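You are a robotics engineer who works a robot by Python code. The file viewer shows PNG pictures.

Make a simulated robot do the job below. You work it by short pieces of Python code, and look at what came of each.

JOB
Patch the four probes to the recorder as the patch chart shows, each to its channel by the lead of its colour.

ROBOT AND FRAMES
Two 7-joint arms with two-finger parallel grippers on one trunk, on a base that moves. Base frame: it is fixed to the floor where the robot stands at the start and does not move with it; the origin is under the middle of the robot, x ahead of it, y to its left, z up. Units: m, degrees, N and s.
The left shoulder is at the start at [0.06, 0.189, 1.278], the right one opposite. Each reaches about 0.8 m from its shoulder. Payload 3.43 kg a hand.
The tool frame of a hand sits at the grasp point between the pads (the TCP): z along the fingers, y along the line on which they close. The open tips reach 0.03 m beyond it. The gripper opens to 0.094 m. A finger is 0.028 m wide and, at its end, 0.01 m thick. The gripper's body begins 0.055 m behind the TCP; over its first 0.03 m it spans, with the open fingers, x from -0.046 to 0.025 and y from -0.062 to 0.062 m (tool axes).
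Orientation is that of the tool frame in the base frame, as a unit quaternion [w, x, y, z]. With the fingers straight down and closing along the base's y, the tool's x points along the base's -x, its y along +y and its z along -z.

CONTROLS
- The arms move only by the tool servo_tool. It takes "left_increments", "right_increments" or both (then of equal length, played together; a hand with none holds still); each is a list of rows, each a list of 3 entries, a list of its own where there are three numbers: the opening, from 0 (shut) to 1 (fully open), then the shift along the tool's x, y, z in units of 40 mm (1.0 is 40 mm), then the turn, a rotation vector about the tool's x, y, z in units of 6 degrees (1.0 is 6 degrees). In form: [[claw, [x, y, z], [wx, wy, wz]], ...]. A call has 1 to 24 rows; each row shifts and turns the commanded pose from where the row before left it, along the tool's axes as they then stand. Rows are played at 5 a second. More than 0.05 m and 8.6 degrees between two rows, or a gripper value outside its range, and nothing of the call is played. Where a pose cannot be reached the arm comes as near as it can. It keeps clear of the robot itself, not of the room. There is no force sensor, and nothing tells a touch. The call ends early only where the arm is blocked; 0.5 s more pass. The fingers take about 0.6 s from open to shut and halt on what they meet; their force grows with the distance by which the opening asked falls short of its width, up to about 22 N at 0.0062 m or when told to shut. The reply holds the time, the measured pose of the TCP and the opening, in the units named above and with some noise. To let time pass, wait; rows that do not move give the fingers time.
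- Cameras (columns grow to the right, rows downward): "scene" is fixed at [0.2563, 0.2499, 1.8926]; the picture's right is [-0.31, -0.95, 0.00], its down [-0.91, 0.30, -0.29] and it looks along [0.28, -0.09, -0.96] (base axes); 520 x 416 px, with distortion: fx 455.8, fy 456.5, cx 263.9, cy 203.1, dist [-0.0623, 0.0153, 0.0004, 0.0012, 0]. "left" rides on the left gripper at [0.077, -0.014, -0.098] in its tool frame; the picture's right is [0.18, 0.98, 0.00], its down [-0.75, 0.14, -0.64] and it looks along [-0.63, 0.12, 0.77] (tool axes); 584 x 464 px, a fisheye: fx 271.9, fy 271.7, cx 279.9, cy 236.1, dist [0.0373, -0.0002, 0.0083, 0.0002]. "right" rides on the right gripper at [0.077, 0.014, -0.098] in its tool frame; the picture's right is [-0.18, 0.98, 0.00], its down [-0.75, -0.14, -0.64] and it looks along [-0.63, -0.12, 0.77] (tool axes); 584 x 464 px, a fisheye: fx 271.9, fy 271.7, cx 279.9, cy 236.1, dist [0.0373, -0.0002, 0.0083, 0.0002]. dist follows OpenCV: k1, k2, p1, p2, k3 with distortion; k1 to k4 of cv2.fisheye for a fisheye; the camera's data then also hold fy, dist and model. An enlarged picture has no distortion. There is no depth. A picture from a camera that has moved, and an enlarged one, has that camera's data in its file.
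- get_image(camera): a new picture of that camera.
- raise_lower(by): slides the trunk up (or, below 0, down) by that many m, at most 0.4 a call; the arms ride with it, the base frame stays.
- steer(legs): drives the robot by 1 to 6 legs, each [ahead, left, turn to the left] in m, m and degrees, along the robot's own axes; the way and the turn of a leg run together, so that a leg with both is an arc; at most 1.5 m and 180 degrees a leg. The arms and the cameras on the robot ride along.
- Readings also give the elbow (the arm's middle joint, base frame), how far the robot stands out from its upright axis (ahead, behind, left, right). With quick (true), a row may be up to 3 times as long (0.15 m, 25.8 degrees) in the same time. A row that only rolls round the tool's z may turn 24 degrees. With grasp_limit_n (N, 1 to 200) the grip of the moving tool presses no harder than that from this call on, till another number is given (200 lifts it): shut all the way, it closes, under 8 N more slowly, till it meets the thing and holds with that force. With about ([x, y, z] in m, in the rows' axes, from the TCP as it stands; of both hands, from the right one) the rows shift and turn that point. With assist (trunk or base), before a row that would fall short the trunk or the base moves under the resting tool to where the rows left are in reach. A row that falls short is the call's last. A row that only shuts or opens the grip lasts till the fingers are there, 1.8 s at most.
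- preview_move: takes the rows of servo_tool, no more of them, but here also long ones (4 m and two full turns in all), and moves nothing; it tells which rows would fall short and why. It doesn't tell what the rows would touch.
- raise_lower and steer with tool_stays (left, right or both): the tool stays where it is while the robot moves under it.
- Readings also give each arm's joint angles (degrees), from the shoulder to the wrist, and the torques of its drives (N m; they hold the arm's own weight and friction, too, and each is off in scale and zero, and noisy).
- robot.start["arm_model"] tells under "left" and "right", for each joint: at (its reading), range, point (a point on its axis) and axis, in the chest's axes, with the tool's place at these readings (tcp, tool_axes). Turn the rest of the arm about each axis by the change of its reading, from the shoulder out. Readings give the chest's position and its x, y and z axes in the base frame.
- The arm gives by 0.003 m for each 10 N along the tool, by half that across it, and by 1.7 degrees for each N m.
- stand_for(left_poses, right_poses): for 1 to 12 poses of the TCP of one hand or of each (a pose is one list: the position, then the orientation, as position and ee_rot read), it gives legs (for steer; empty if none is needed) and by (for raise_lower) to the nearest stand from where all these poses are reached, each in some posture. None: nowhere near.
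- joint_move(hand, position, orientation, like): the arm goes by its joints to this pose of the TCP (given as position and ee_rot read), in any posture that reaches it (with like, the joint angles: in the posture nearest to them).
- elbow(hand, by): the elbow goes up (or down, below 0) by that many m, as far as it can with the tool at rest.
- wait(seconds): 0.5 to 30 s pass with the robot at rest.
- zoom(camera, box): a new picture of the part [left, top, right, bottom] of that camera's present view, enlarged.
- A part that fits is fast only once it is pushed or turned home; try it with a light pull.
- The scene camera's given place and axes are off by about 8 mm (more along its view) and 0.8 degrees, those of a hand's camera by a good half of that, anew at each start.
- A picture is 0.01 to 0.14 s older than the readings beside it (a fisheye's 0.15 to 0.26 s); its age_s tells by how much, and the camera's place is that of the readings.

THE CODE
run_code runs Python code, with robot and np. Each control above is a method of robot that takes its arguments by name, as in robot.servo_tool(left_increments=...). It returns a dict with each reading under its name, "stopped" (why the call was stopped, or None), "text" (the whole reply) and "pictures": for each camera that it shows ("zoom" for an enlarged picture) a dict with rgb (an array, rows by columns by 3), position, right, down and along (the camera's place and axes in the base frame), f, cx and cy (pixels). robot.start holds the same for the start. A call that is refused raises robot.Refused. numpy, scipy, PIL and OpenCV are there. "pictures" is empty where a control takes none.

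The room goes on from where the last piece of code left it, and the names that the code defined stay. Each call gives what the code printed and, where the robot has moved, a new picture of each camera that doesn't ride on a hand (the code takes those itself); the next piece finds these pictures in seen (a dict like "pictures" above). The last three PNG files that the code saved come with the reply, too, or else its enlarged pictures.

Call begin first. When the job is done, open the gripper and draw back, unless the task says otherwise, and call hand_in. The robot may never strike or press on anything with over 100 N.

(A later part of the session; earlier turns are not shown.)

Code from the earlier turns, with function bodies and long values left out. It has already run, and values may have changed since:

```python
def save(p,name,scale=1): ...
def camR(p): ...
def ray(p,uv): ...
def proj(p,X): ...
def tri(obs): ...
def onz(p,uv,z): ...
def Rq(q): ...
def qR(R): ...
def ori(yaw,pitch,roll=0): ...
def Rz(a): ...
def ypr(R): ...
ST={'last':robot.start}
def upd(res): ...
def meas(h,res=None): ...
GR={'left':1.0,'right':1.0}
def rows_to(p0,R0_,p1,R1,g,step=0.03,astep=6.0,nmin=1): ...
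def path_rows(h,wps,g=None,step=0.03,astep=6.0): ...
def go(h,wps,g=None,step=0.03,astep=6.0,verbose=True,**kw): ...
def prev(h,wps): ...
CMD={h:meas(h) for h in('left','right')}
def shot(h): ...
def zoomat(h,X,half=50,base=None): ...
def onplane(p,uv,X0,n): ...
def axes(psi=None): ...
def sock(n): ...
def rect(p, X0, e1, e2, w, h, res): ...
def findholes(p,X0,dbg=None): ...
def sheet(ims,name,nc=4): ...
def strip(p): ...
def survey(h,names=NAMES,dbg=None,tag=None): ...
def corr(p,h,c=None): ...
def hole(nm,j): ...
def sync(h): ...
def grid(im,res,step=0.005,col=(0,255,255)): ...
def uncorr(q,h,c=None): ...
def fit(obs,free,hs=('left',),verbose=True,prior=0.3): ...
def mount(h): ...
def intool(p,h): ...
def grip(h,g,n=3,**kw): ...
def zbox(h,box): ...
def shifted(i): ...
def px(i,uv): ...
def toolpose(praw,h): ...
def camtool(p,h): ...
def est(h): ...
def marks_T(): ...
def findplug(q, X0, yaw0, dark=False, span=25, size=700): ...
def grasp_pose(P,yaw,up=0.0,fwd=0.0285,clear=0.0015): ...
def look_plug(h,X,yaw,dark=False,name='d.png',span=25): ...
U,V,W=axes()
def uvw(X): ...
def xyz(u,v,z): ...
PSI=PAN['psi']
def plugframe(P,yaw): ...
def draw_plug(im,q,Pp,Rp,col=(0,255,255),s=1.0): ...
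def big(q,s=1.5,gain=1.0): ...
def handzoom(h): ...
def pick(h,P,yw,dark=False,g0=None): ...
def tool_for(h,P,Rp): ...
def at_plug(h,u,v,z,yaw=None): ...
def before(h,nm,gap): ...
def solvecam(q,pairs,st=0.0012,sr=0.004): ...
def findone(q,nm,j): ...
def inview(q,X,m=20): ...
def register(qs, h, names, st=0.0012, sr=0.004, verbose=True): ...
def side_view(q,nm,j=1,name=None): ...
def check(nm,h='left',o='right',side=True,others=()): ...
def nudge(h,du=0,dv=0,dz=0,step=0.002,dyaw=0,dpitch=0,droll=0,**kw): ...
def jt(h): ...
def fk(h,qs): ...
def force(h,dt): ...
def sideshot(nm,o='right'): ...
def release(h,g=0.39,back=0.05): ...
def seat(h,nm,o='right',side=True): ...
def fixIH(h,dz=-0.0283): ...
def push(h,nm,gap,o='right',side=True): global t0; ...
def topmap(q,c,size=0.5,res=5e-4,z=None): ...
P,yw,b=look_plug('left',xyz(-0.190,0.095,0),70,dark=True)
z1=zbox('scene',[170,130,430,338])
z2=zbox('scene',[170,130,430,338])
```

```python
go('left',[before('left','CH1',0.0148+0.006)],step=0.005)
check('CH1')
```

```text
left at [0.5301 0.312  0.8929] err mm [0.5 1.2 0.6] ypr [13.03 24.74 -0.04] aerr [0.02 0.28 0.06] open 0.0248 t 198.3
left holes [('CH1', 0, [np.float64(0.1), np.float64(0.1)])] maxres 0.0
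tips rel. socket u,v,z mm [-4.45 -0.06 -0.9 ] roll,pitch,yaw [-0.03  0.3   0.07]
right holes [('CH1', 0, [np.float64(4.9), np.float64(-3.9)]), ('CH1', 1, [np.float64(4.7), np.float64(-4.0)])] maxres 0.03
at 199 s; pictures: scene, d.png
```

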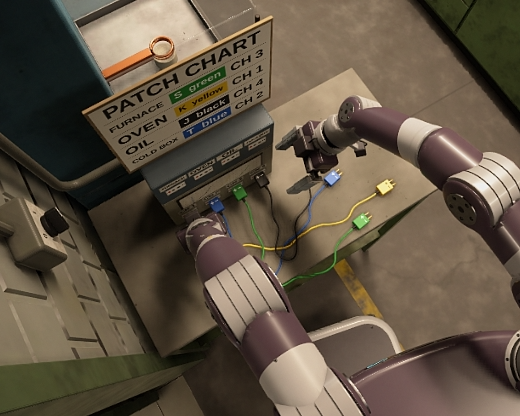

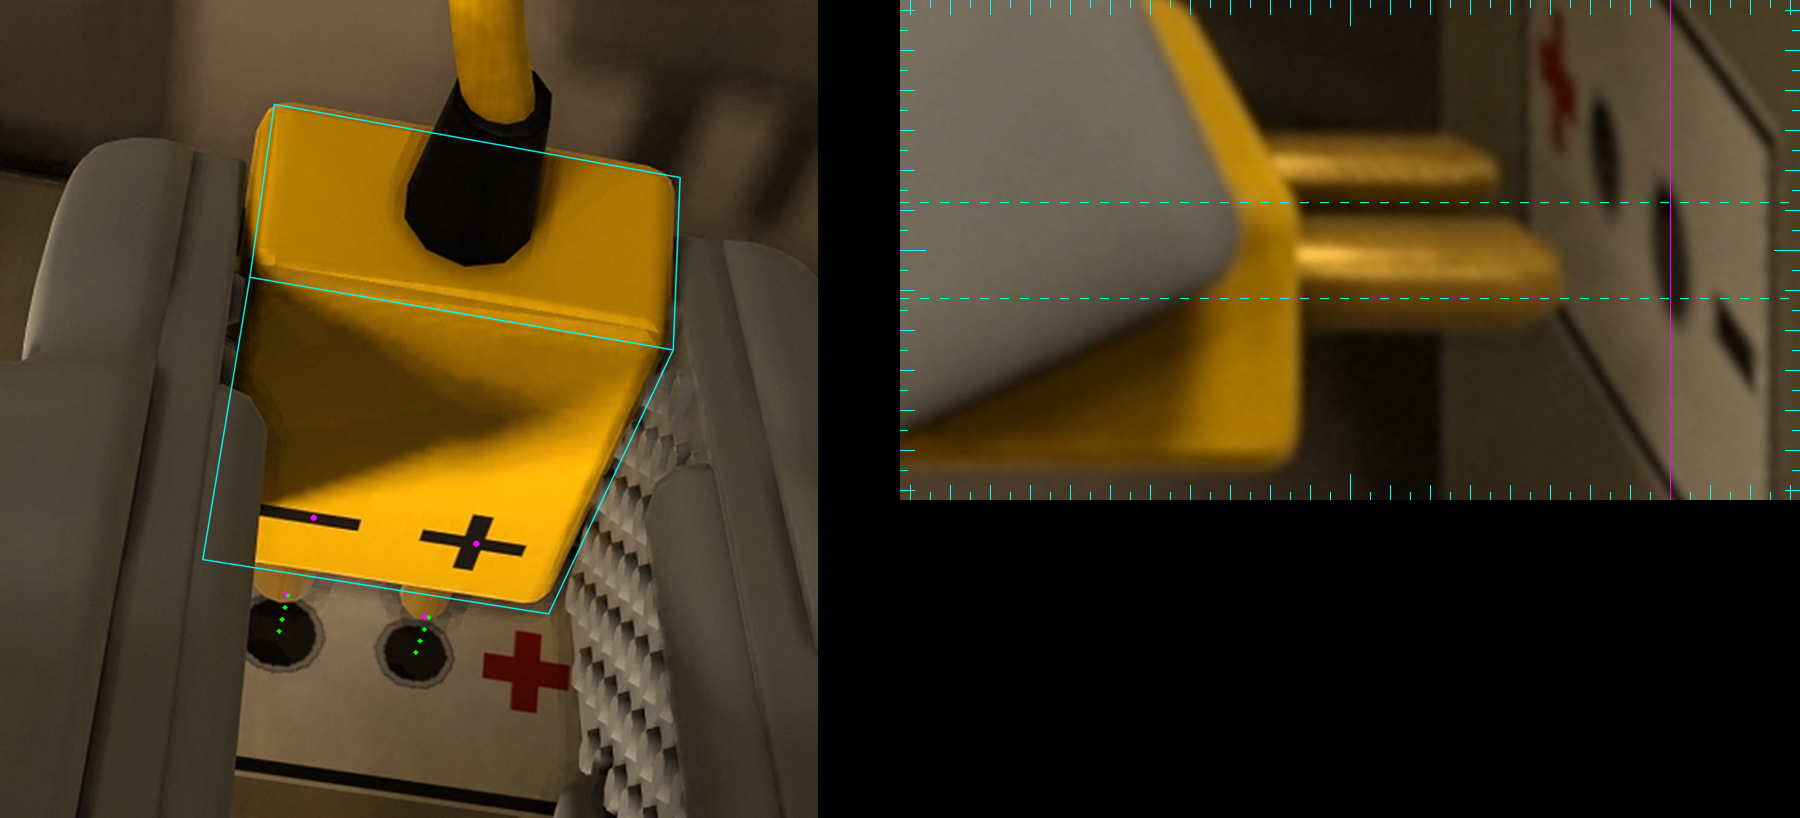

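```python
nudge('left',3,0.1,0.85)
check('CH1')
```

```text
left at [0.5319 0.3123 0.8928] err mm [-2.3  0.5  0.3] ypr [13.18 24.77  0.05] aerr [ 0.2  -0.02  0.14] open 0.0248 t 199.5
no holes found left
tips rel. socket u,v,z mm [-2.09  1.   -0.53] roll,pitch,yaw [0.07 0.2  0.04]
no holes found right
at 200 s; pictures: scene, d.png
```

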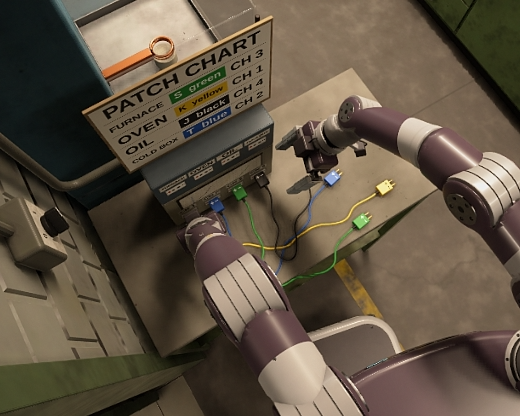

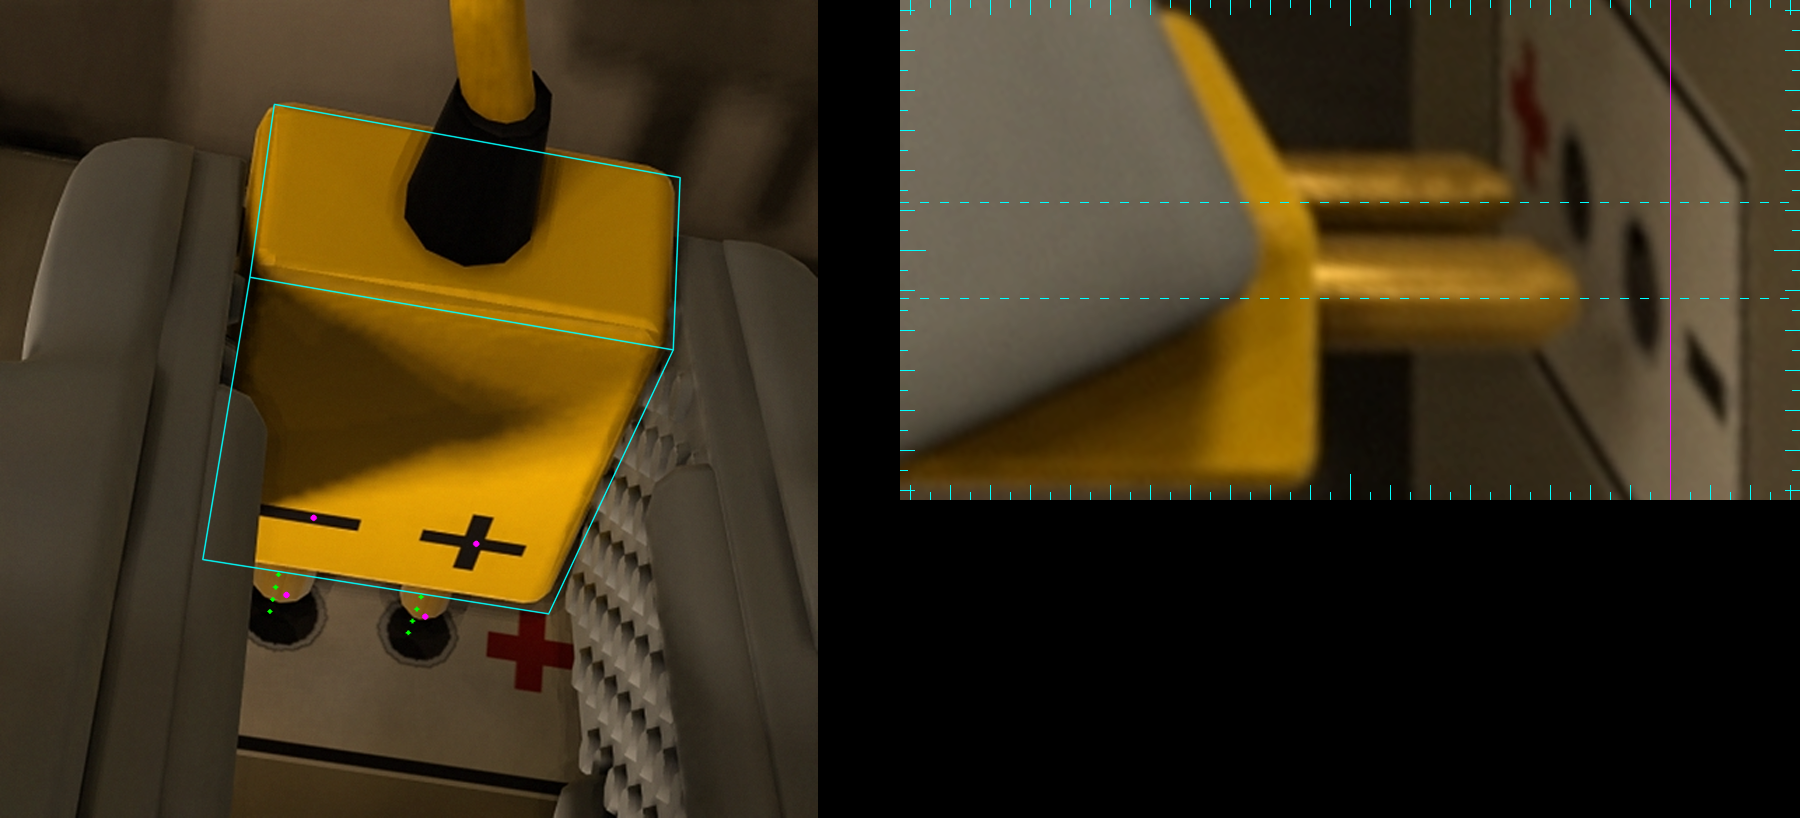

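```python
nudge('left',0,0,0.2)
push('left','CH1',3.0)
```

```text
left at [0.5322 0.3122 0.8942] err mm [-1.1 -0.4  2. ] ypr [13.18 24.77  0.05] aerr [0.08 0.05 0.17] open 0.0248 t 200.4
cmd depth 3.0 read depth 2.0 [ 0.4 -1.4  2.7]
cmd depth 6.0 read depth 4.9 [ 0.9 -2.   2.9]
cmd depth 10.0 read depth 9.5 [ 2.6 -1.8  1.5]
cmd depth 14.0 read depth 10.2 [ 7.4 -2.3  0.2]
cmd depth 16.0 read depth 14.7 [ 5.3 -0.9  0.8]
cmd depth 18.0 read depth 15.1 [4.3 0.5 3.5]
cmd depth 20.0 read depth 15.3 [ 9.1 -0.6  0.5]
cmd depth 22.0 read depth 15.4 [11.1 -1.2  1.8]
at 210 s; pictures: scene, d.png
```

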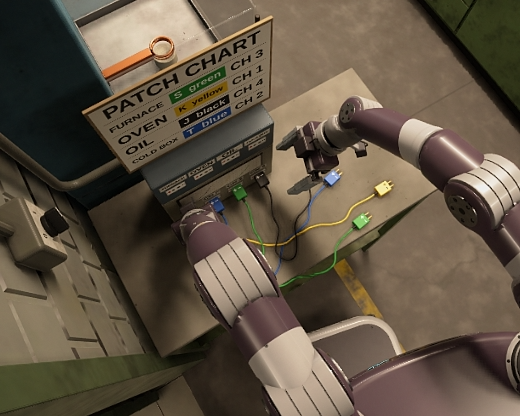

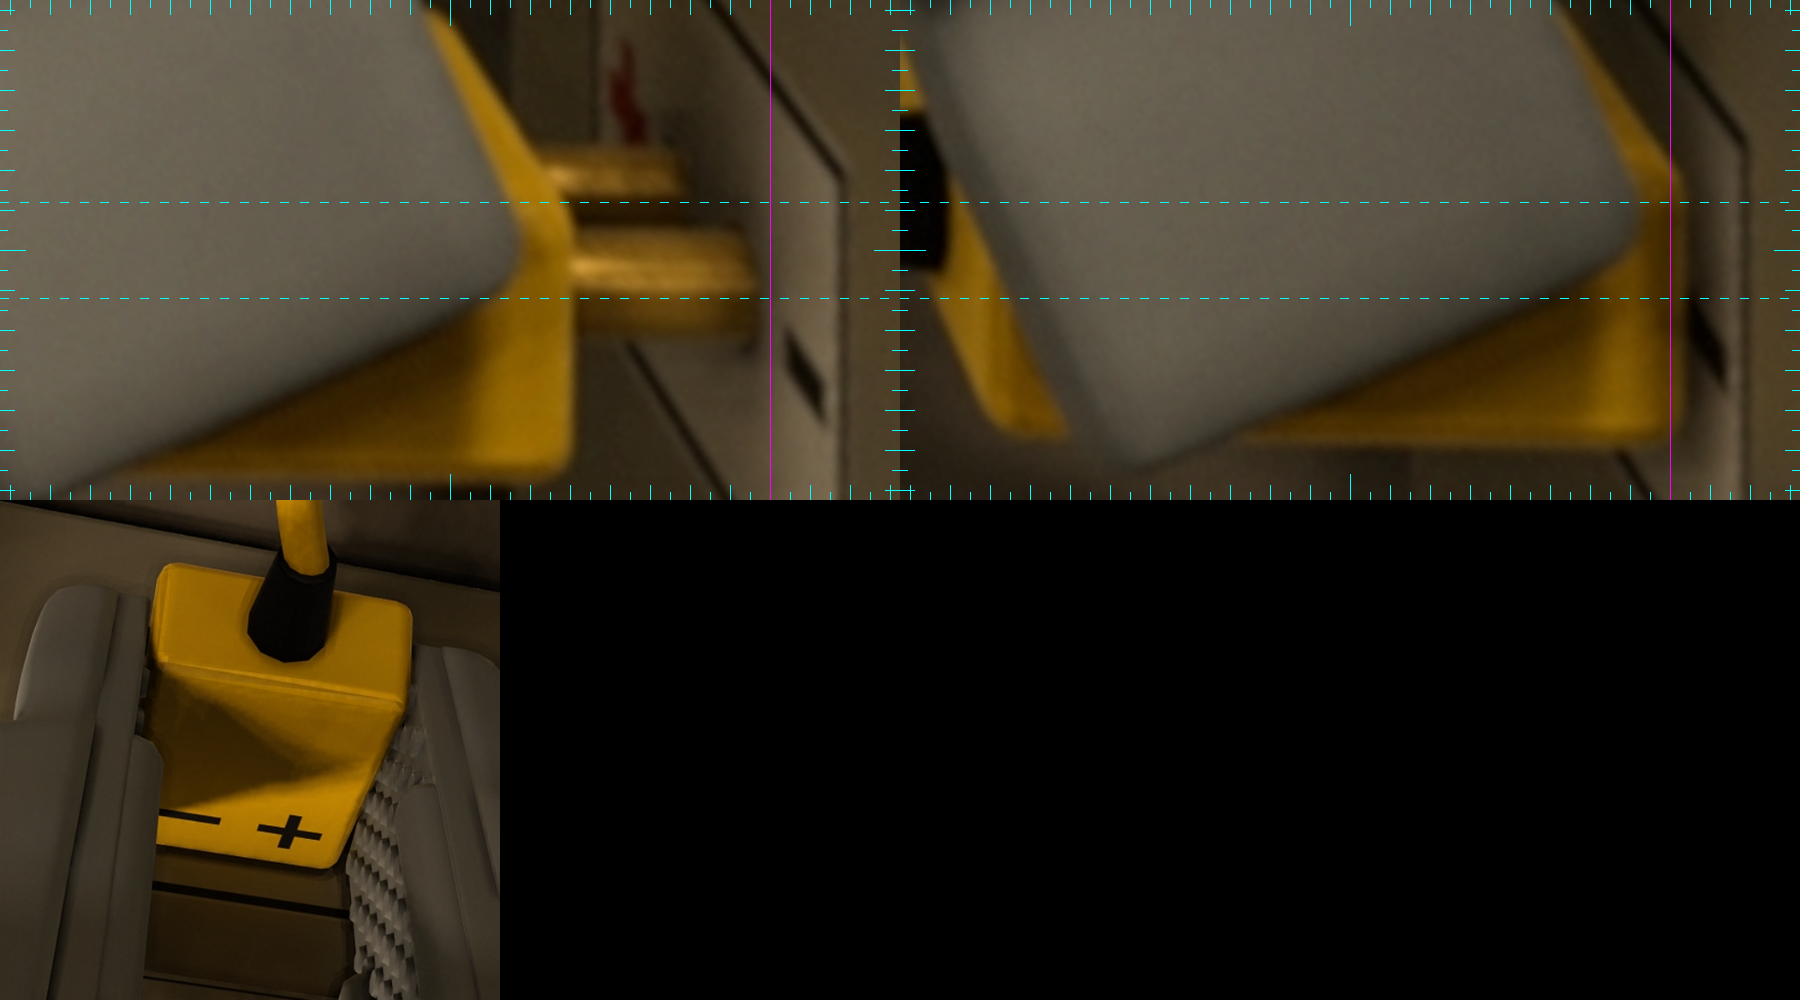

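```python
ims=seat('left','CH1')
release('left')
upd(robot.wait(seconds=0.5)); br=shot('right'); zr=zoomat('right',np.array([sock('CH1')-U*0.04,sock('CH4')-U*0.04,sock('CH4')]),48,corr(br,'right'))
sheet(ims+[big(zr,1.3,1.3)],'d.png',2)
sync('right')
go('right',[(xyz(-0.10,-0.28,1.03),ori(PSI+60,30)),(np.array([0.40,-0.36,1.08]),ori(0,0))])
go('left',[(xyz(-0.18,0.12,1.06),ori(PSI,10))])
save(zbox('scene',[170,120,440,330]),'z1.png',2.2)
```

```text
2 [14.2 -0.8  1.7] [-0.0304  0.094   0.8942]
-8 [ 1.1 -0.8  3.4] [-0.0306  0.094   0.8939]
-3.5 [-4.6 -0.5  5. ] [-0.0307  0.094   0.8937]
left at [0.5102 0.3072 0.9402] err mm [-3.7 -0.4  1.4] ypr [13.13 24.86 -0.19] aerr [0.19 0.03 0.02] open 0.037 t 217.8
right at [ 0.3983 -0.3593  1.0804] err mm [-1.7  0.7  0.4] ypr [-0.34  0.    0.  ] aerr [ 0.    0.   -0.34] open 0.0941 t 222.3
left at [0.4453 0.3082 1.006 ] err mm [ 46.8  -0.4 -54. ] ypr [12.49 16.86 -0.34] aerr [ 1.17 -6.77 -0.31] open 0.037 t 224.8
at 225 s; pictures: scene, d.png, z1.png
```

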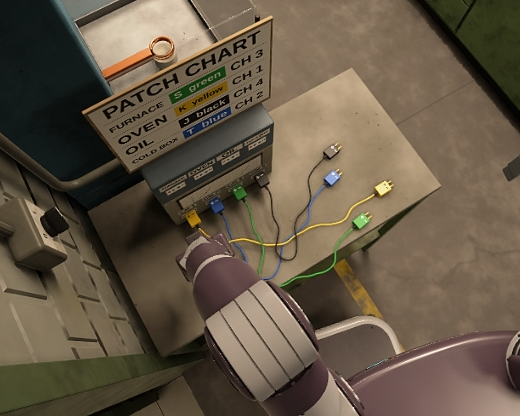

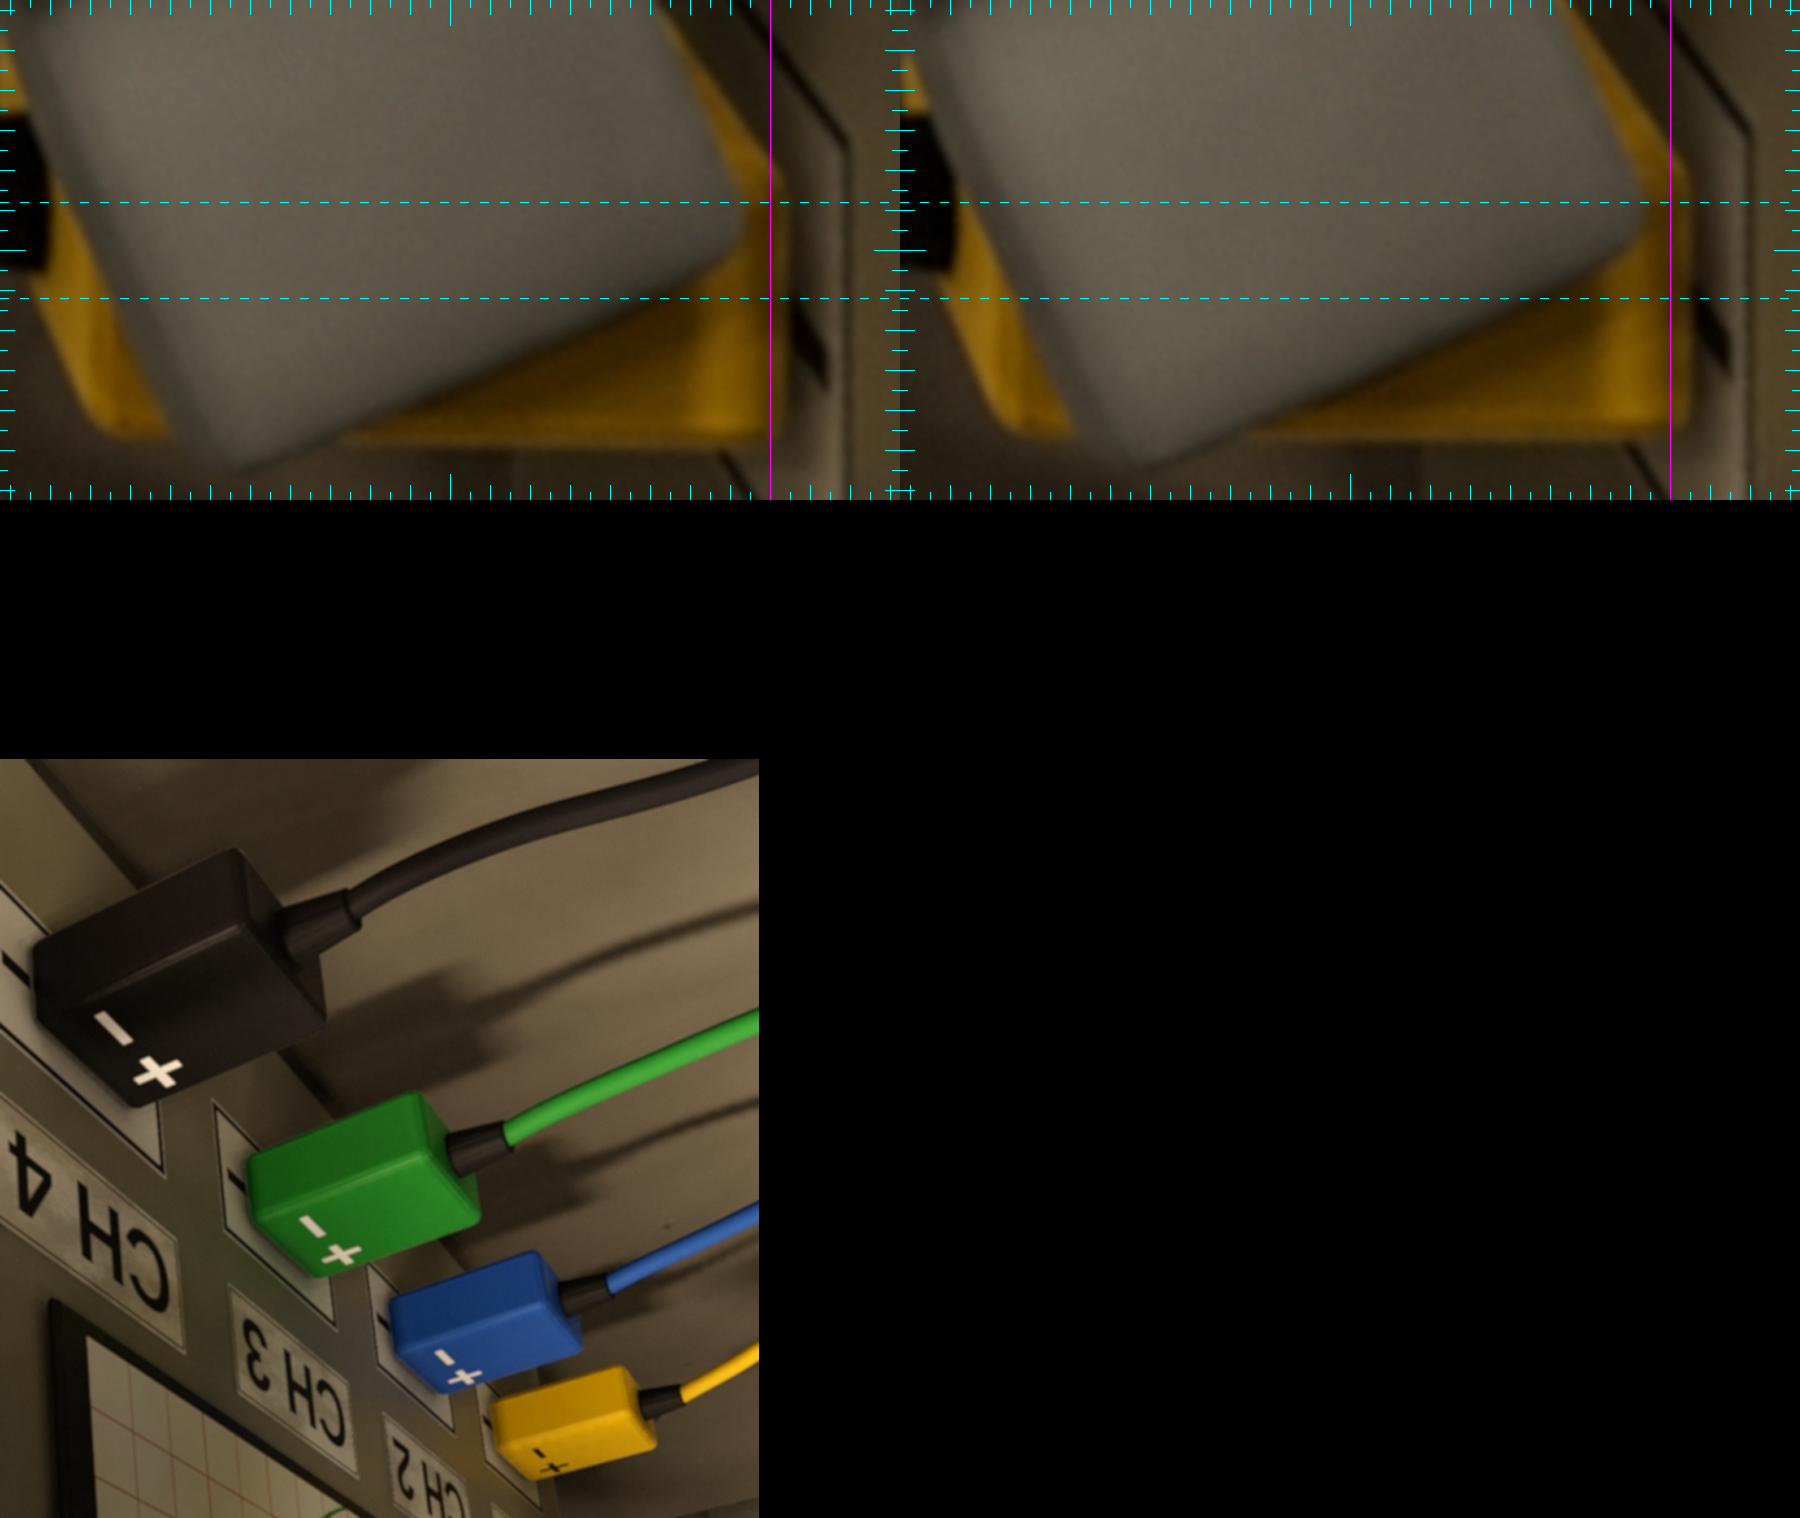

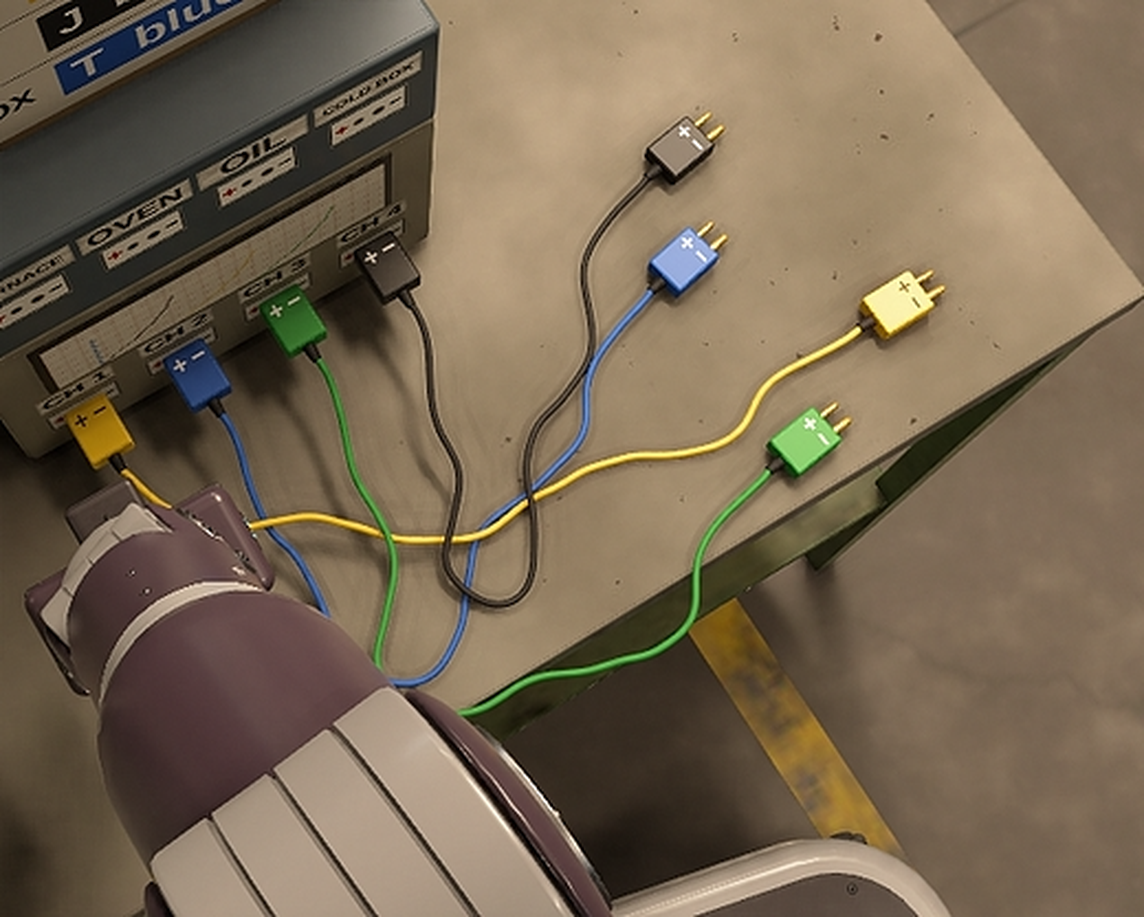

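```python
print(ST['last']['text'])
```

```text
clock: 224.8
left_position: [0.4453, 0.3082, 1.006]
left_ee_rot: [0.146, -0.108, 0.983, 0.013]
left_opening: 0.037
left_joint angles: [18.2, 36.8, -7.8, 127.4, -163.8, -7.1, 158.6]
left_joint torques: [0.3, -11.77, -6.65, -2.77, 0.14, 0.37, -0.06]
left_elbow: [0.252, 0.2538, 1.4364]
left hand out of reach, approached as far as the arm can: row 4 (row 4: joint 5 at its end (1 is at the shoulder); short by 0.018 m and 2.0 degrees)
right_position: [0.3987, -0.3611, 1.0803]
right_ee_rot: [-0.001, 0.002, 1.0, -0.001]
right_opening: 0.0941
right_joint angles: [26.9, 15.3, 19.6, 99.6, -0.2, 45.5, -26.6]
right_joint torques: [-0.53, -11.48, -7.59, -4.13, 0.03, 0.0, 0.1]
right_elbow: [0.2053, -0.2629, 1.4516]
left joints allow a turn about the tool's z of: [330.0, -10.0]
trunk travel left (down, up): [-0.758, 0.232]
robot x, y, heading: [0.0019, -0.0016, -0.3]
stands out: [0.475, 0.23, 0.357, 0.423]
chest position: [0.0016, -0.0003, 1.1875]
chest axes: [[1.0, 0.0, -0.0017], [0.0, 1.0, 0.0001], [0.0017, -0.0001, 1.0]]
at 225 s; pictures: none, as the robot has not moved
```

```python
def go(h,wps,g=None,step=0.03,astep=6.0,verbose=True,**kw):
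    rows,p,R,g=path_rows(h,wps,g,step,astep); GR[h]=g
    for i in range(0,len(rows),24):
        res=upd(robot.servo_tool(**{h+'_increments':rows[i:i+24]},**kw))
        if res.get('stopped') or 'out of reach' in res['text']:
            print(res['text']); CMD[h]=meas(h); raise RuntimeError('stopped')
    CMD[h]=(p,R); pm,Rm=meas(h)
    if verbose: print(h,'at',pm,'err mm',((pm-p)*1000).round(1),'ypr',ypr(Rm).round(2),'J',res[h+'_joint angles'],'open',res[h+'_opening'],'t',res['clock'])
    return res
r=upd(robot.joint_move(hand='left',position=[0.42,0.27,1.04],orientation=qR(ori(PSI,10)),like=[12,25,0,125,0,20,0])); print(r['text'])
b=est('left')
sc=zbox('scene',[170,120,440,330])
for n,(f_,r_) in {'green':((825,423),(783,461)),'black':((698,131),(660,168)),'blue':((703,241),(664,280)),'yellow':((920,288),(873,320))}.items():
    a_,b_=[onz(sc,np.array(x)/2.2,0.826) for x in(f_,r_)]; d=a_-b_; print(n,uvw(a_),np.degrees(np.arctan2(d[1],d[0])))
wp=[(xyz(-0.2,-0.05,1.0),ori(-20,15)),grasp_pose(xyz(-0.215,-0.26,0),-68,up=0.05)]
print(prev('left',wp+[grasp_pose(xyz(-0.215,-0.26,0),-68),(xyz(-0.22,-0.1,1.0),ori(-30,25)),(xyz(-0.15,0.05,1.08),ori(0,25)),before('left','FURNACE',0.04),before('left','FURNACE',0.0)]))
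```

```text
clock: 228.1
left_position: [0.4205, 0.2709, 1.0411]
left_ee_rot: [0.089, -0.111, 0.99, 0.01]
left_opening: 0.037
left_joint angles: [12.8, 31.4, -12.1, 131.2, -0.1, 19.3, 0.1]
left_joint torques: [0.49, -9.92, -6.28, -3.58, 0.12, -0.19, -0.07]
left_elbow: [0.227, 0.2261, 1.4611]
right_position: [0.3985, -0.3613, 1.0803]
right_ee_rot: [-0.001, 0.002, 1.0, -0.001]
right_opening: 0.0941
right_joint angles: [26.9, 15.7, 19.0, 100.0, -0.2, 45.4, -26.6]
right_joint torques: [-0.62, -11.16, -7.65, -4.3, 0.0, 0.01, 0.13]
right_elbow: [0.2053, -0.2629, 1.4516]
trunk travel left (down, up): [-0.758, 0.232]
robot x, y, heading: [0.0019, -0.0016, -0.3]
stands out: [0.457, 0.23, 0.32, 0.423]
chest position: [0.0013, -0.0005, 1.1875]
chest axes: [[1.0, 0.0, -0.0014], [0.0, 1.0, 0.0002], [0.0014, -0.0002, 1.0]]
green [-0.2104 -0.2686  0.826 ] -66.89588999593522
black [-0.0197 -0.308   0.826 ] -63.09827447095329
blue [-0.0804 -0.2709  0.826 ] -62.88770772359866
yellow [-0.1715 -0.3641  0.826 ] -74.06995768502293
every row is in reach
at 228 s; pictures: scene, 554_zoom.png
```

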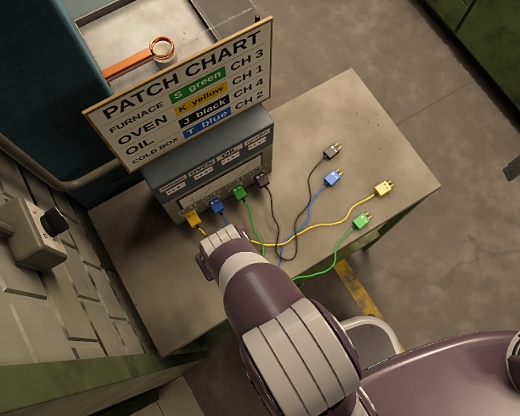

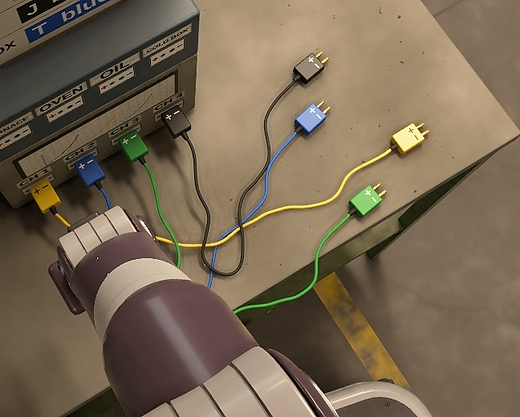

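```python
go('left',[(xyz(-0.2,-0.05,1.0),ori(-20,15)),grasp_pose(xyz(-0.214,-0.261,0),-68,up=0.05)])
P,yw,b=look_plug('left',xyz(-0.215,-0.253,0),-68); print(uvw(P)); save(b,'l.png',1.5)
```

```text
left at [ 0.4379 -0.0429  0.9066] err mm [-1.3  1.1  1.4] ypr [-68.17  25.08  -0.18] J [-23.5, 24.5, 53.8, 76.4, 69.1, 18.7, -109.8] open 0.037 t 232.3
plug [ 0.4475 -0.0747  0.8272] -70.0 0.979
[-0.2173 -0.2646  0.8272]
at 233 s; pictures: scene, d.png, l.png
```

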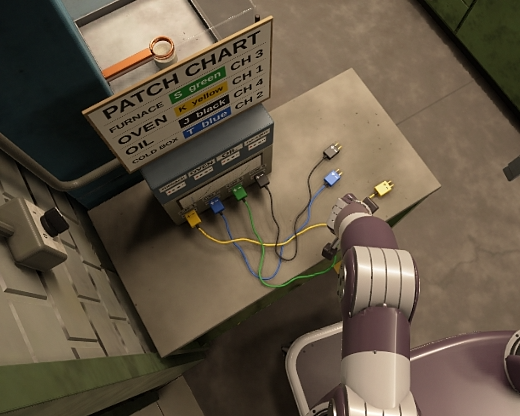

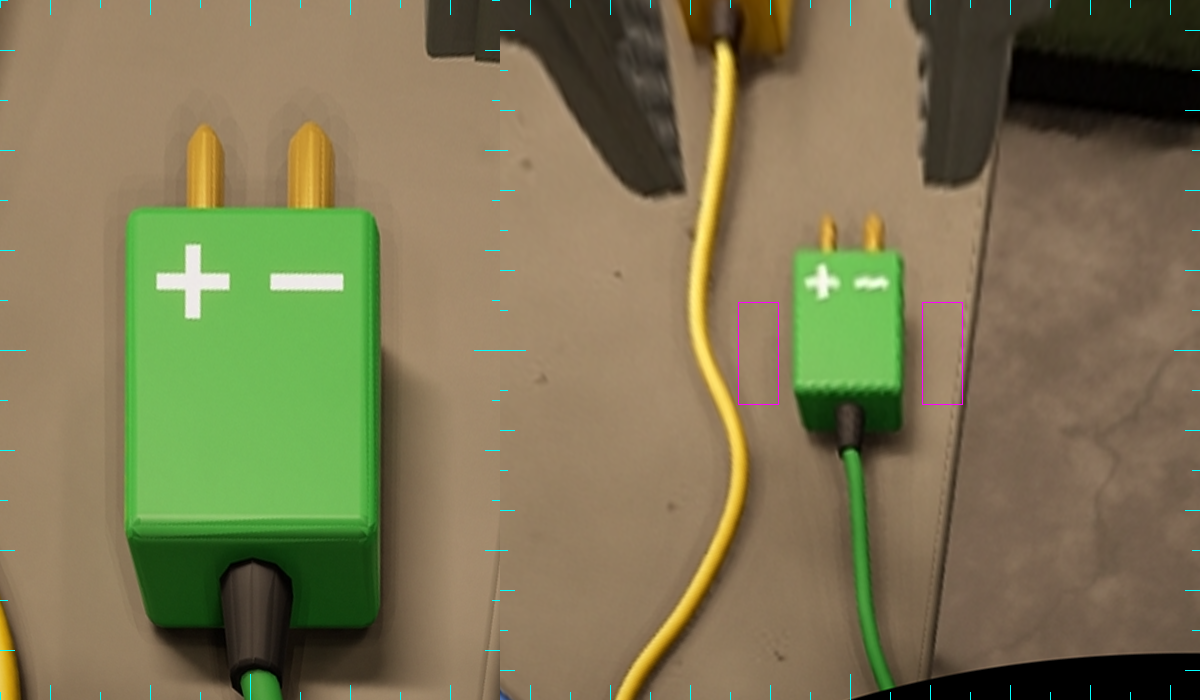

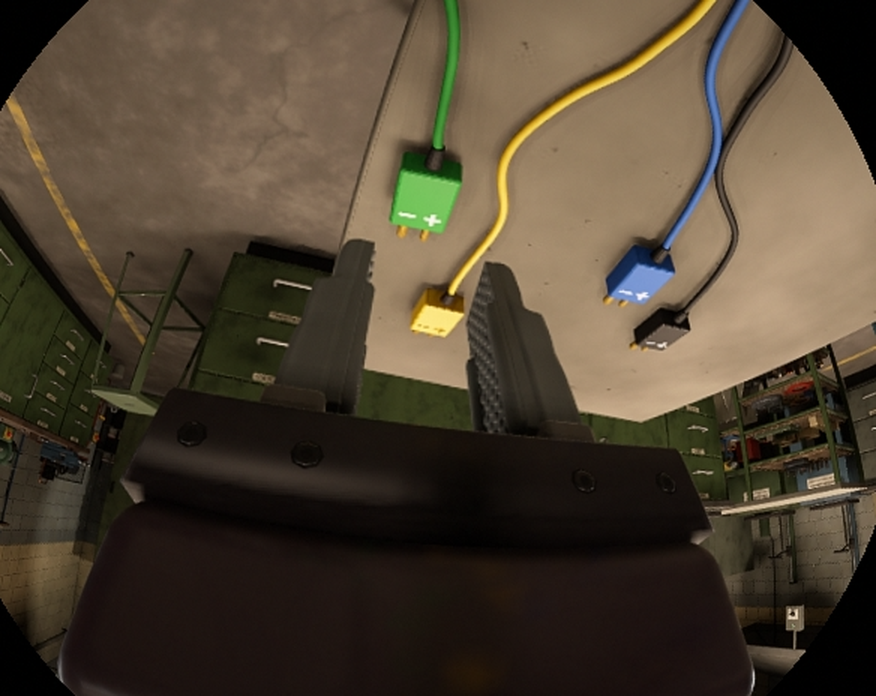

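```python
grip('left',0.35,3)
z0,z1=pick('left',P,yw); fixIH('left',-0.0285)
```

```text
left at [ 0.4387 -0.0476  0.8646] err mm [0.9 0.3 1.4] ypr [-69.72  24.83  -0.3 ] J [-24.1, 30.6, 58.1, 67.6, 72.1, 18.6, -114.1] open 0.0332 t 235.0
again [ 0.4464 -0.0758  0.8272] -69.75 0.978
left at [ 0.4354 -0.0456  0.8539] err mm [-1.2  3.5 -1.3] ypr [-69.66  25.11   0.31] J [-24.0, 30.2, 61.7, 64.9, 74.8, 18.2, -117.0] open 0.0332 t 236.5
tcp [ 0.4368 -0.0471  0.8545] [-69.7007  24.9456   0.0475]
opening 0.0248
gripped [ 0.4468 -0.0747  0.8272] -70.0 0.939
in hand (array([-0.0154, -0.0005,  0.0372]), array([[-0.9073, -0.0047, -0.4204],
       [-0.0052,  1.    ,  0.0002],
       [ 0.4204,  0.0024, -0.9073]]))
left at [ 0.4364 -0.0474  0.8754] err mm [-0.6 -0.6  0.9] ypr [-69.7   24.99   0.09] J [-24.0, 27.7, 59.0, 69.1, 71.9, 18.5, -113.9] open 0.0248 t 239.8
in hand [-0.0167  0.0001  0.0391]
at 240 s; pictures: scene, d.png
```

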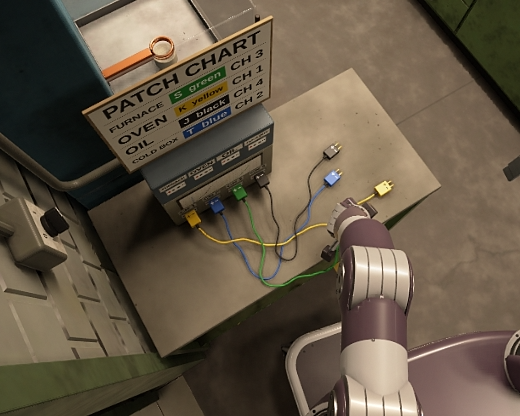

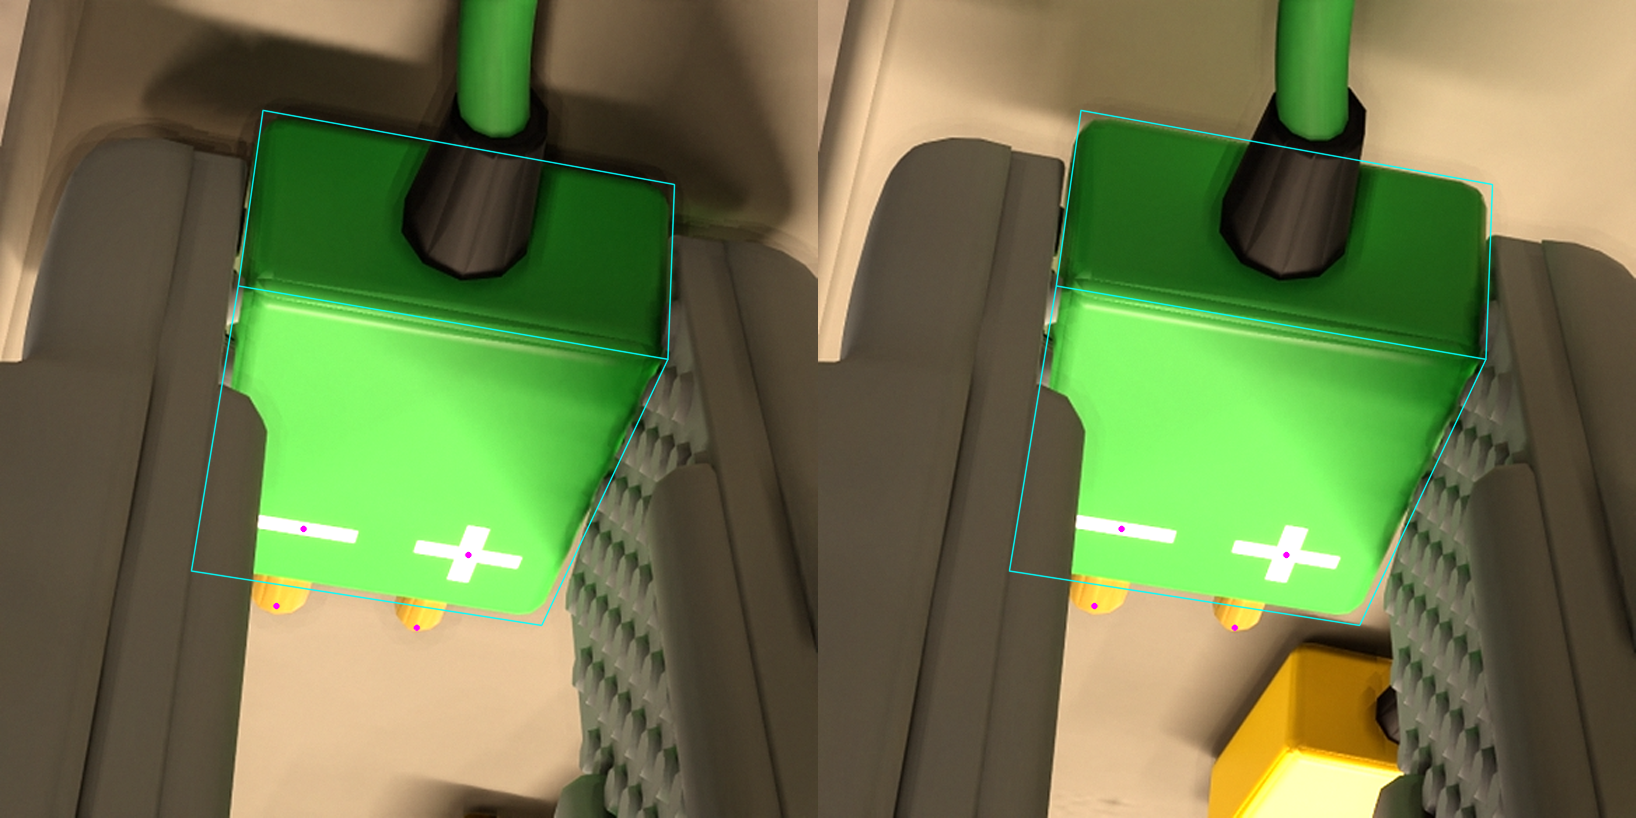

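```python
wp=[at_plug('left',-0.18,-0.22,0.95,-62),at_plug('left',-0.10,-0.11,1.04,-28)]
go('left',wp,step=0.014,astep=3.5); z1=zbox('scene',[170,120,440,330])
go('left',[at_plug('left',-0.055,0.02,1.05,0),before('left','FURNACE',0.035)],step=0.012,astep=3); z2=zbox('scene',[170,120,440,330])
sheet([big(z1,1.7),big(z2,1.7)],'z1.png',2)
sync('right')
wp=[(xyz(-0.14,-0.30,1.10),ori(PSI+50,25)),(xyz(-0.095,-0.13,1.09),ori(PSI+68,36))]
print(prev('right',wp))
```

```text
left at [0.4986 0.1165 1.069 ] err mm [-1.  -0.2  0.5] ypr [-27.91  25.17  -0.18] J [-4.8, 14.6, 21.4, 104.3, 31.3, 18.8, -50.9] open 0.0248 t 245.2
left at [0.5132 0.3083 1.0663] err mm [-1.5  1.  -1.1] ypr [12.9  25.2  -0.18] J [15.4, 21.1, 14.7, 103.6, 4.7, 15.5, -6.7] open 0.0248 t 249.2
every row is in reach
at 249 s; pictures: scene, z1.png
```

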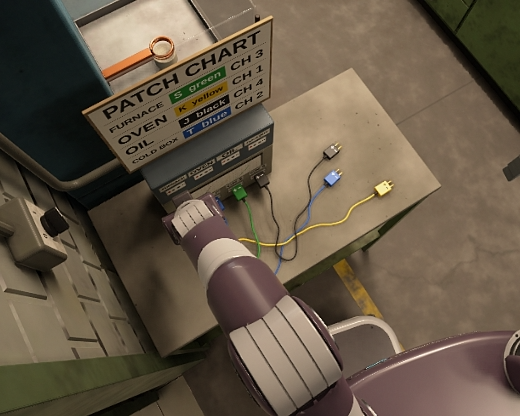

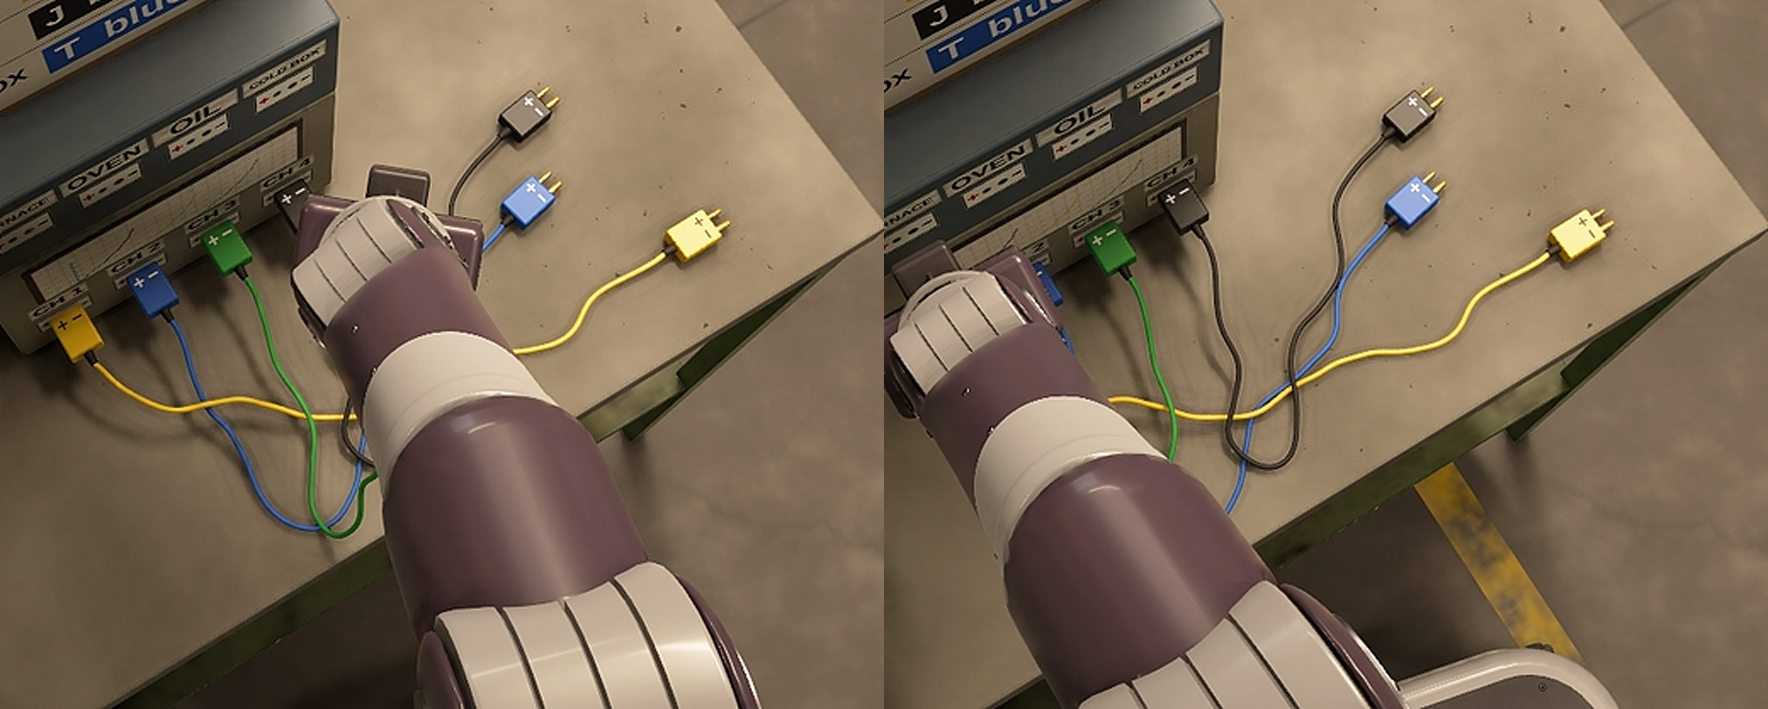

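```python
go('right',wp)
go('left',[before('left','FURNACE',0.0148+0.007)],step=0.005)
check('FURNACE')
```

```text
right at [0.5323 0.0837 1.0907] err mm [-4.6  0.   0.7] ypr [81.03 36.1  -0.06] J [-18.7, 33.5, 19.3, 71.5, 45.6, 47.0, -91.9] open 0.0941 t 253.3
left at [0.5261 0.3114 1.0678] err mm [-1.4  1.1  0.4] ypr [12.76 25.19 -0.26] J [15.2, 22.9, 13.9, 101.0, 4.1, 17.1, -6.0] open 0.0248 t 254.8
left holes [('FURNACE', 0, [np.float64(0.3), np.float64(-0.2)])] maxres 0.0
tips rel. socket u,v,z mm [-6.41  0.09 -0.54] roll,pitch,yaw [-0.32 -0.18 -0.28]
right holes [('FURNACE', 0, [np.float64(2.8), np.float64(-2.1)]), ('FURNACE', 1, [np.float64(2.7), np.float64(-2.0)]), ('OVEN', 0, [np.float64(1.8), np.float64(-1.8)]), ('OVEN', 1, [np.float64(1.6), np.float64(-1.8)])] maxres 0.03
at 255 s; pictures: scene, d.png
```

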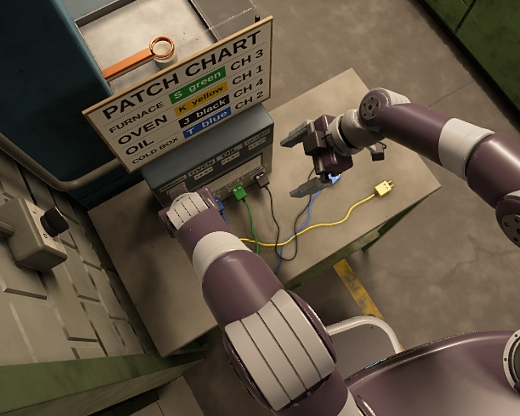

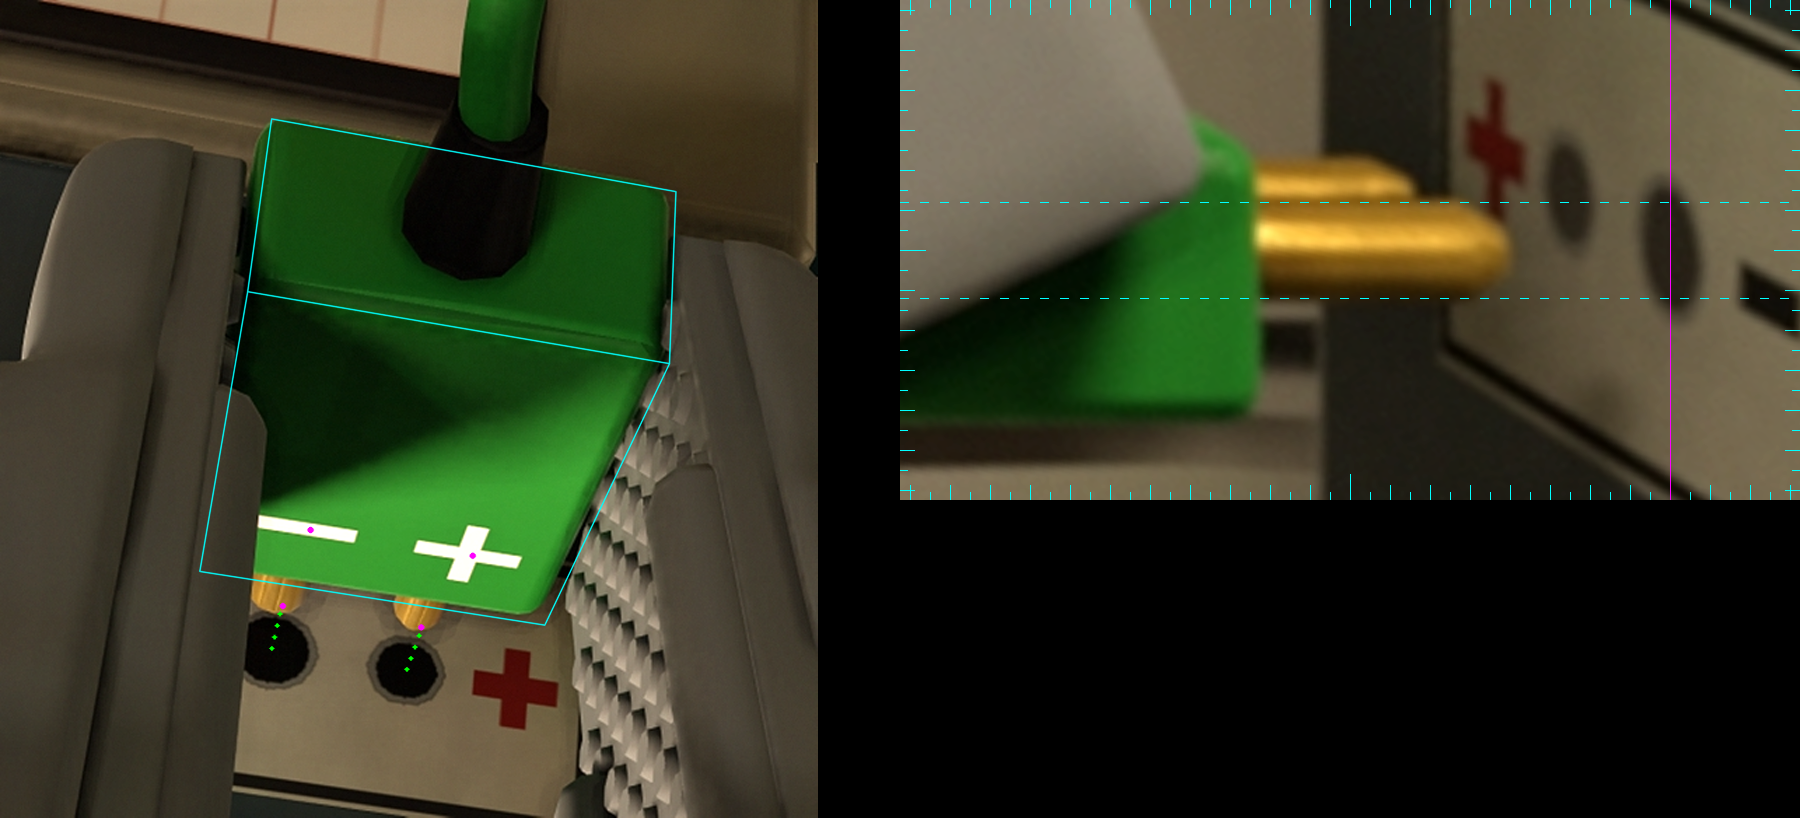

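```python
nudge('left',5,0.25,-0.1,dyaw=0.2,droll=0.2)
check('FURNACE')
```

```text
left at [0.5307 0.3123 1.068 ] err mm [-2.1  0.4  1.4] ypr [12.76 25.19 -0.26] J [15.2, 23.8, 13.6, 99.8, 4.0, 17.7, -5.9] open 0.0248 t 256.2
no holes found left
tips rel. socket u,v,z mm [-2.6   0.82  0.29] roll,pitch,yaw [-0.27 -0.16 -0.32]
right holes [('OVEN', 0, [np.float64(1.7), np.float64(-1.8)]), ('OVEN', 1, [np.float64(1.5), np.float64(-1.8)])] maxres 0.02
at 257 s; pictures: scene, d.png
```

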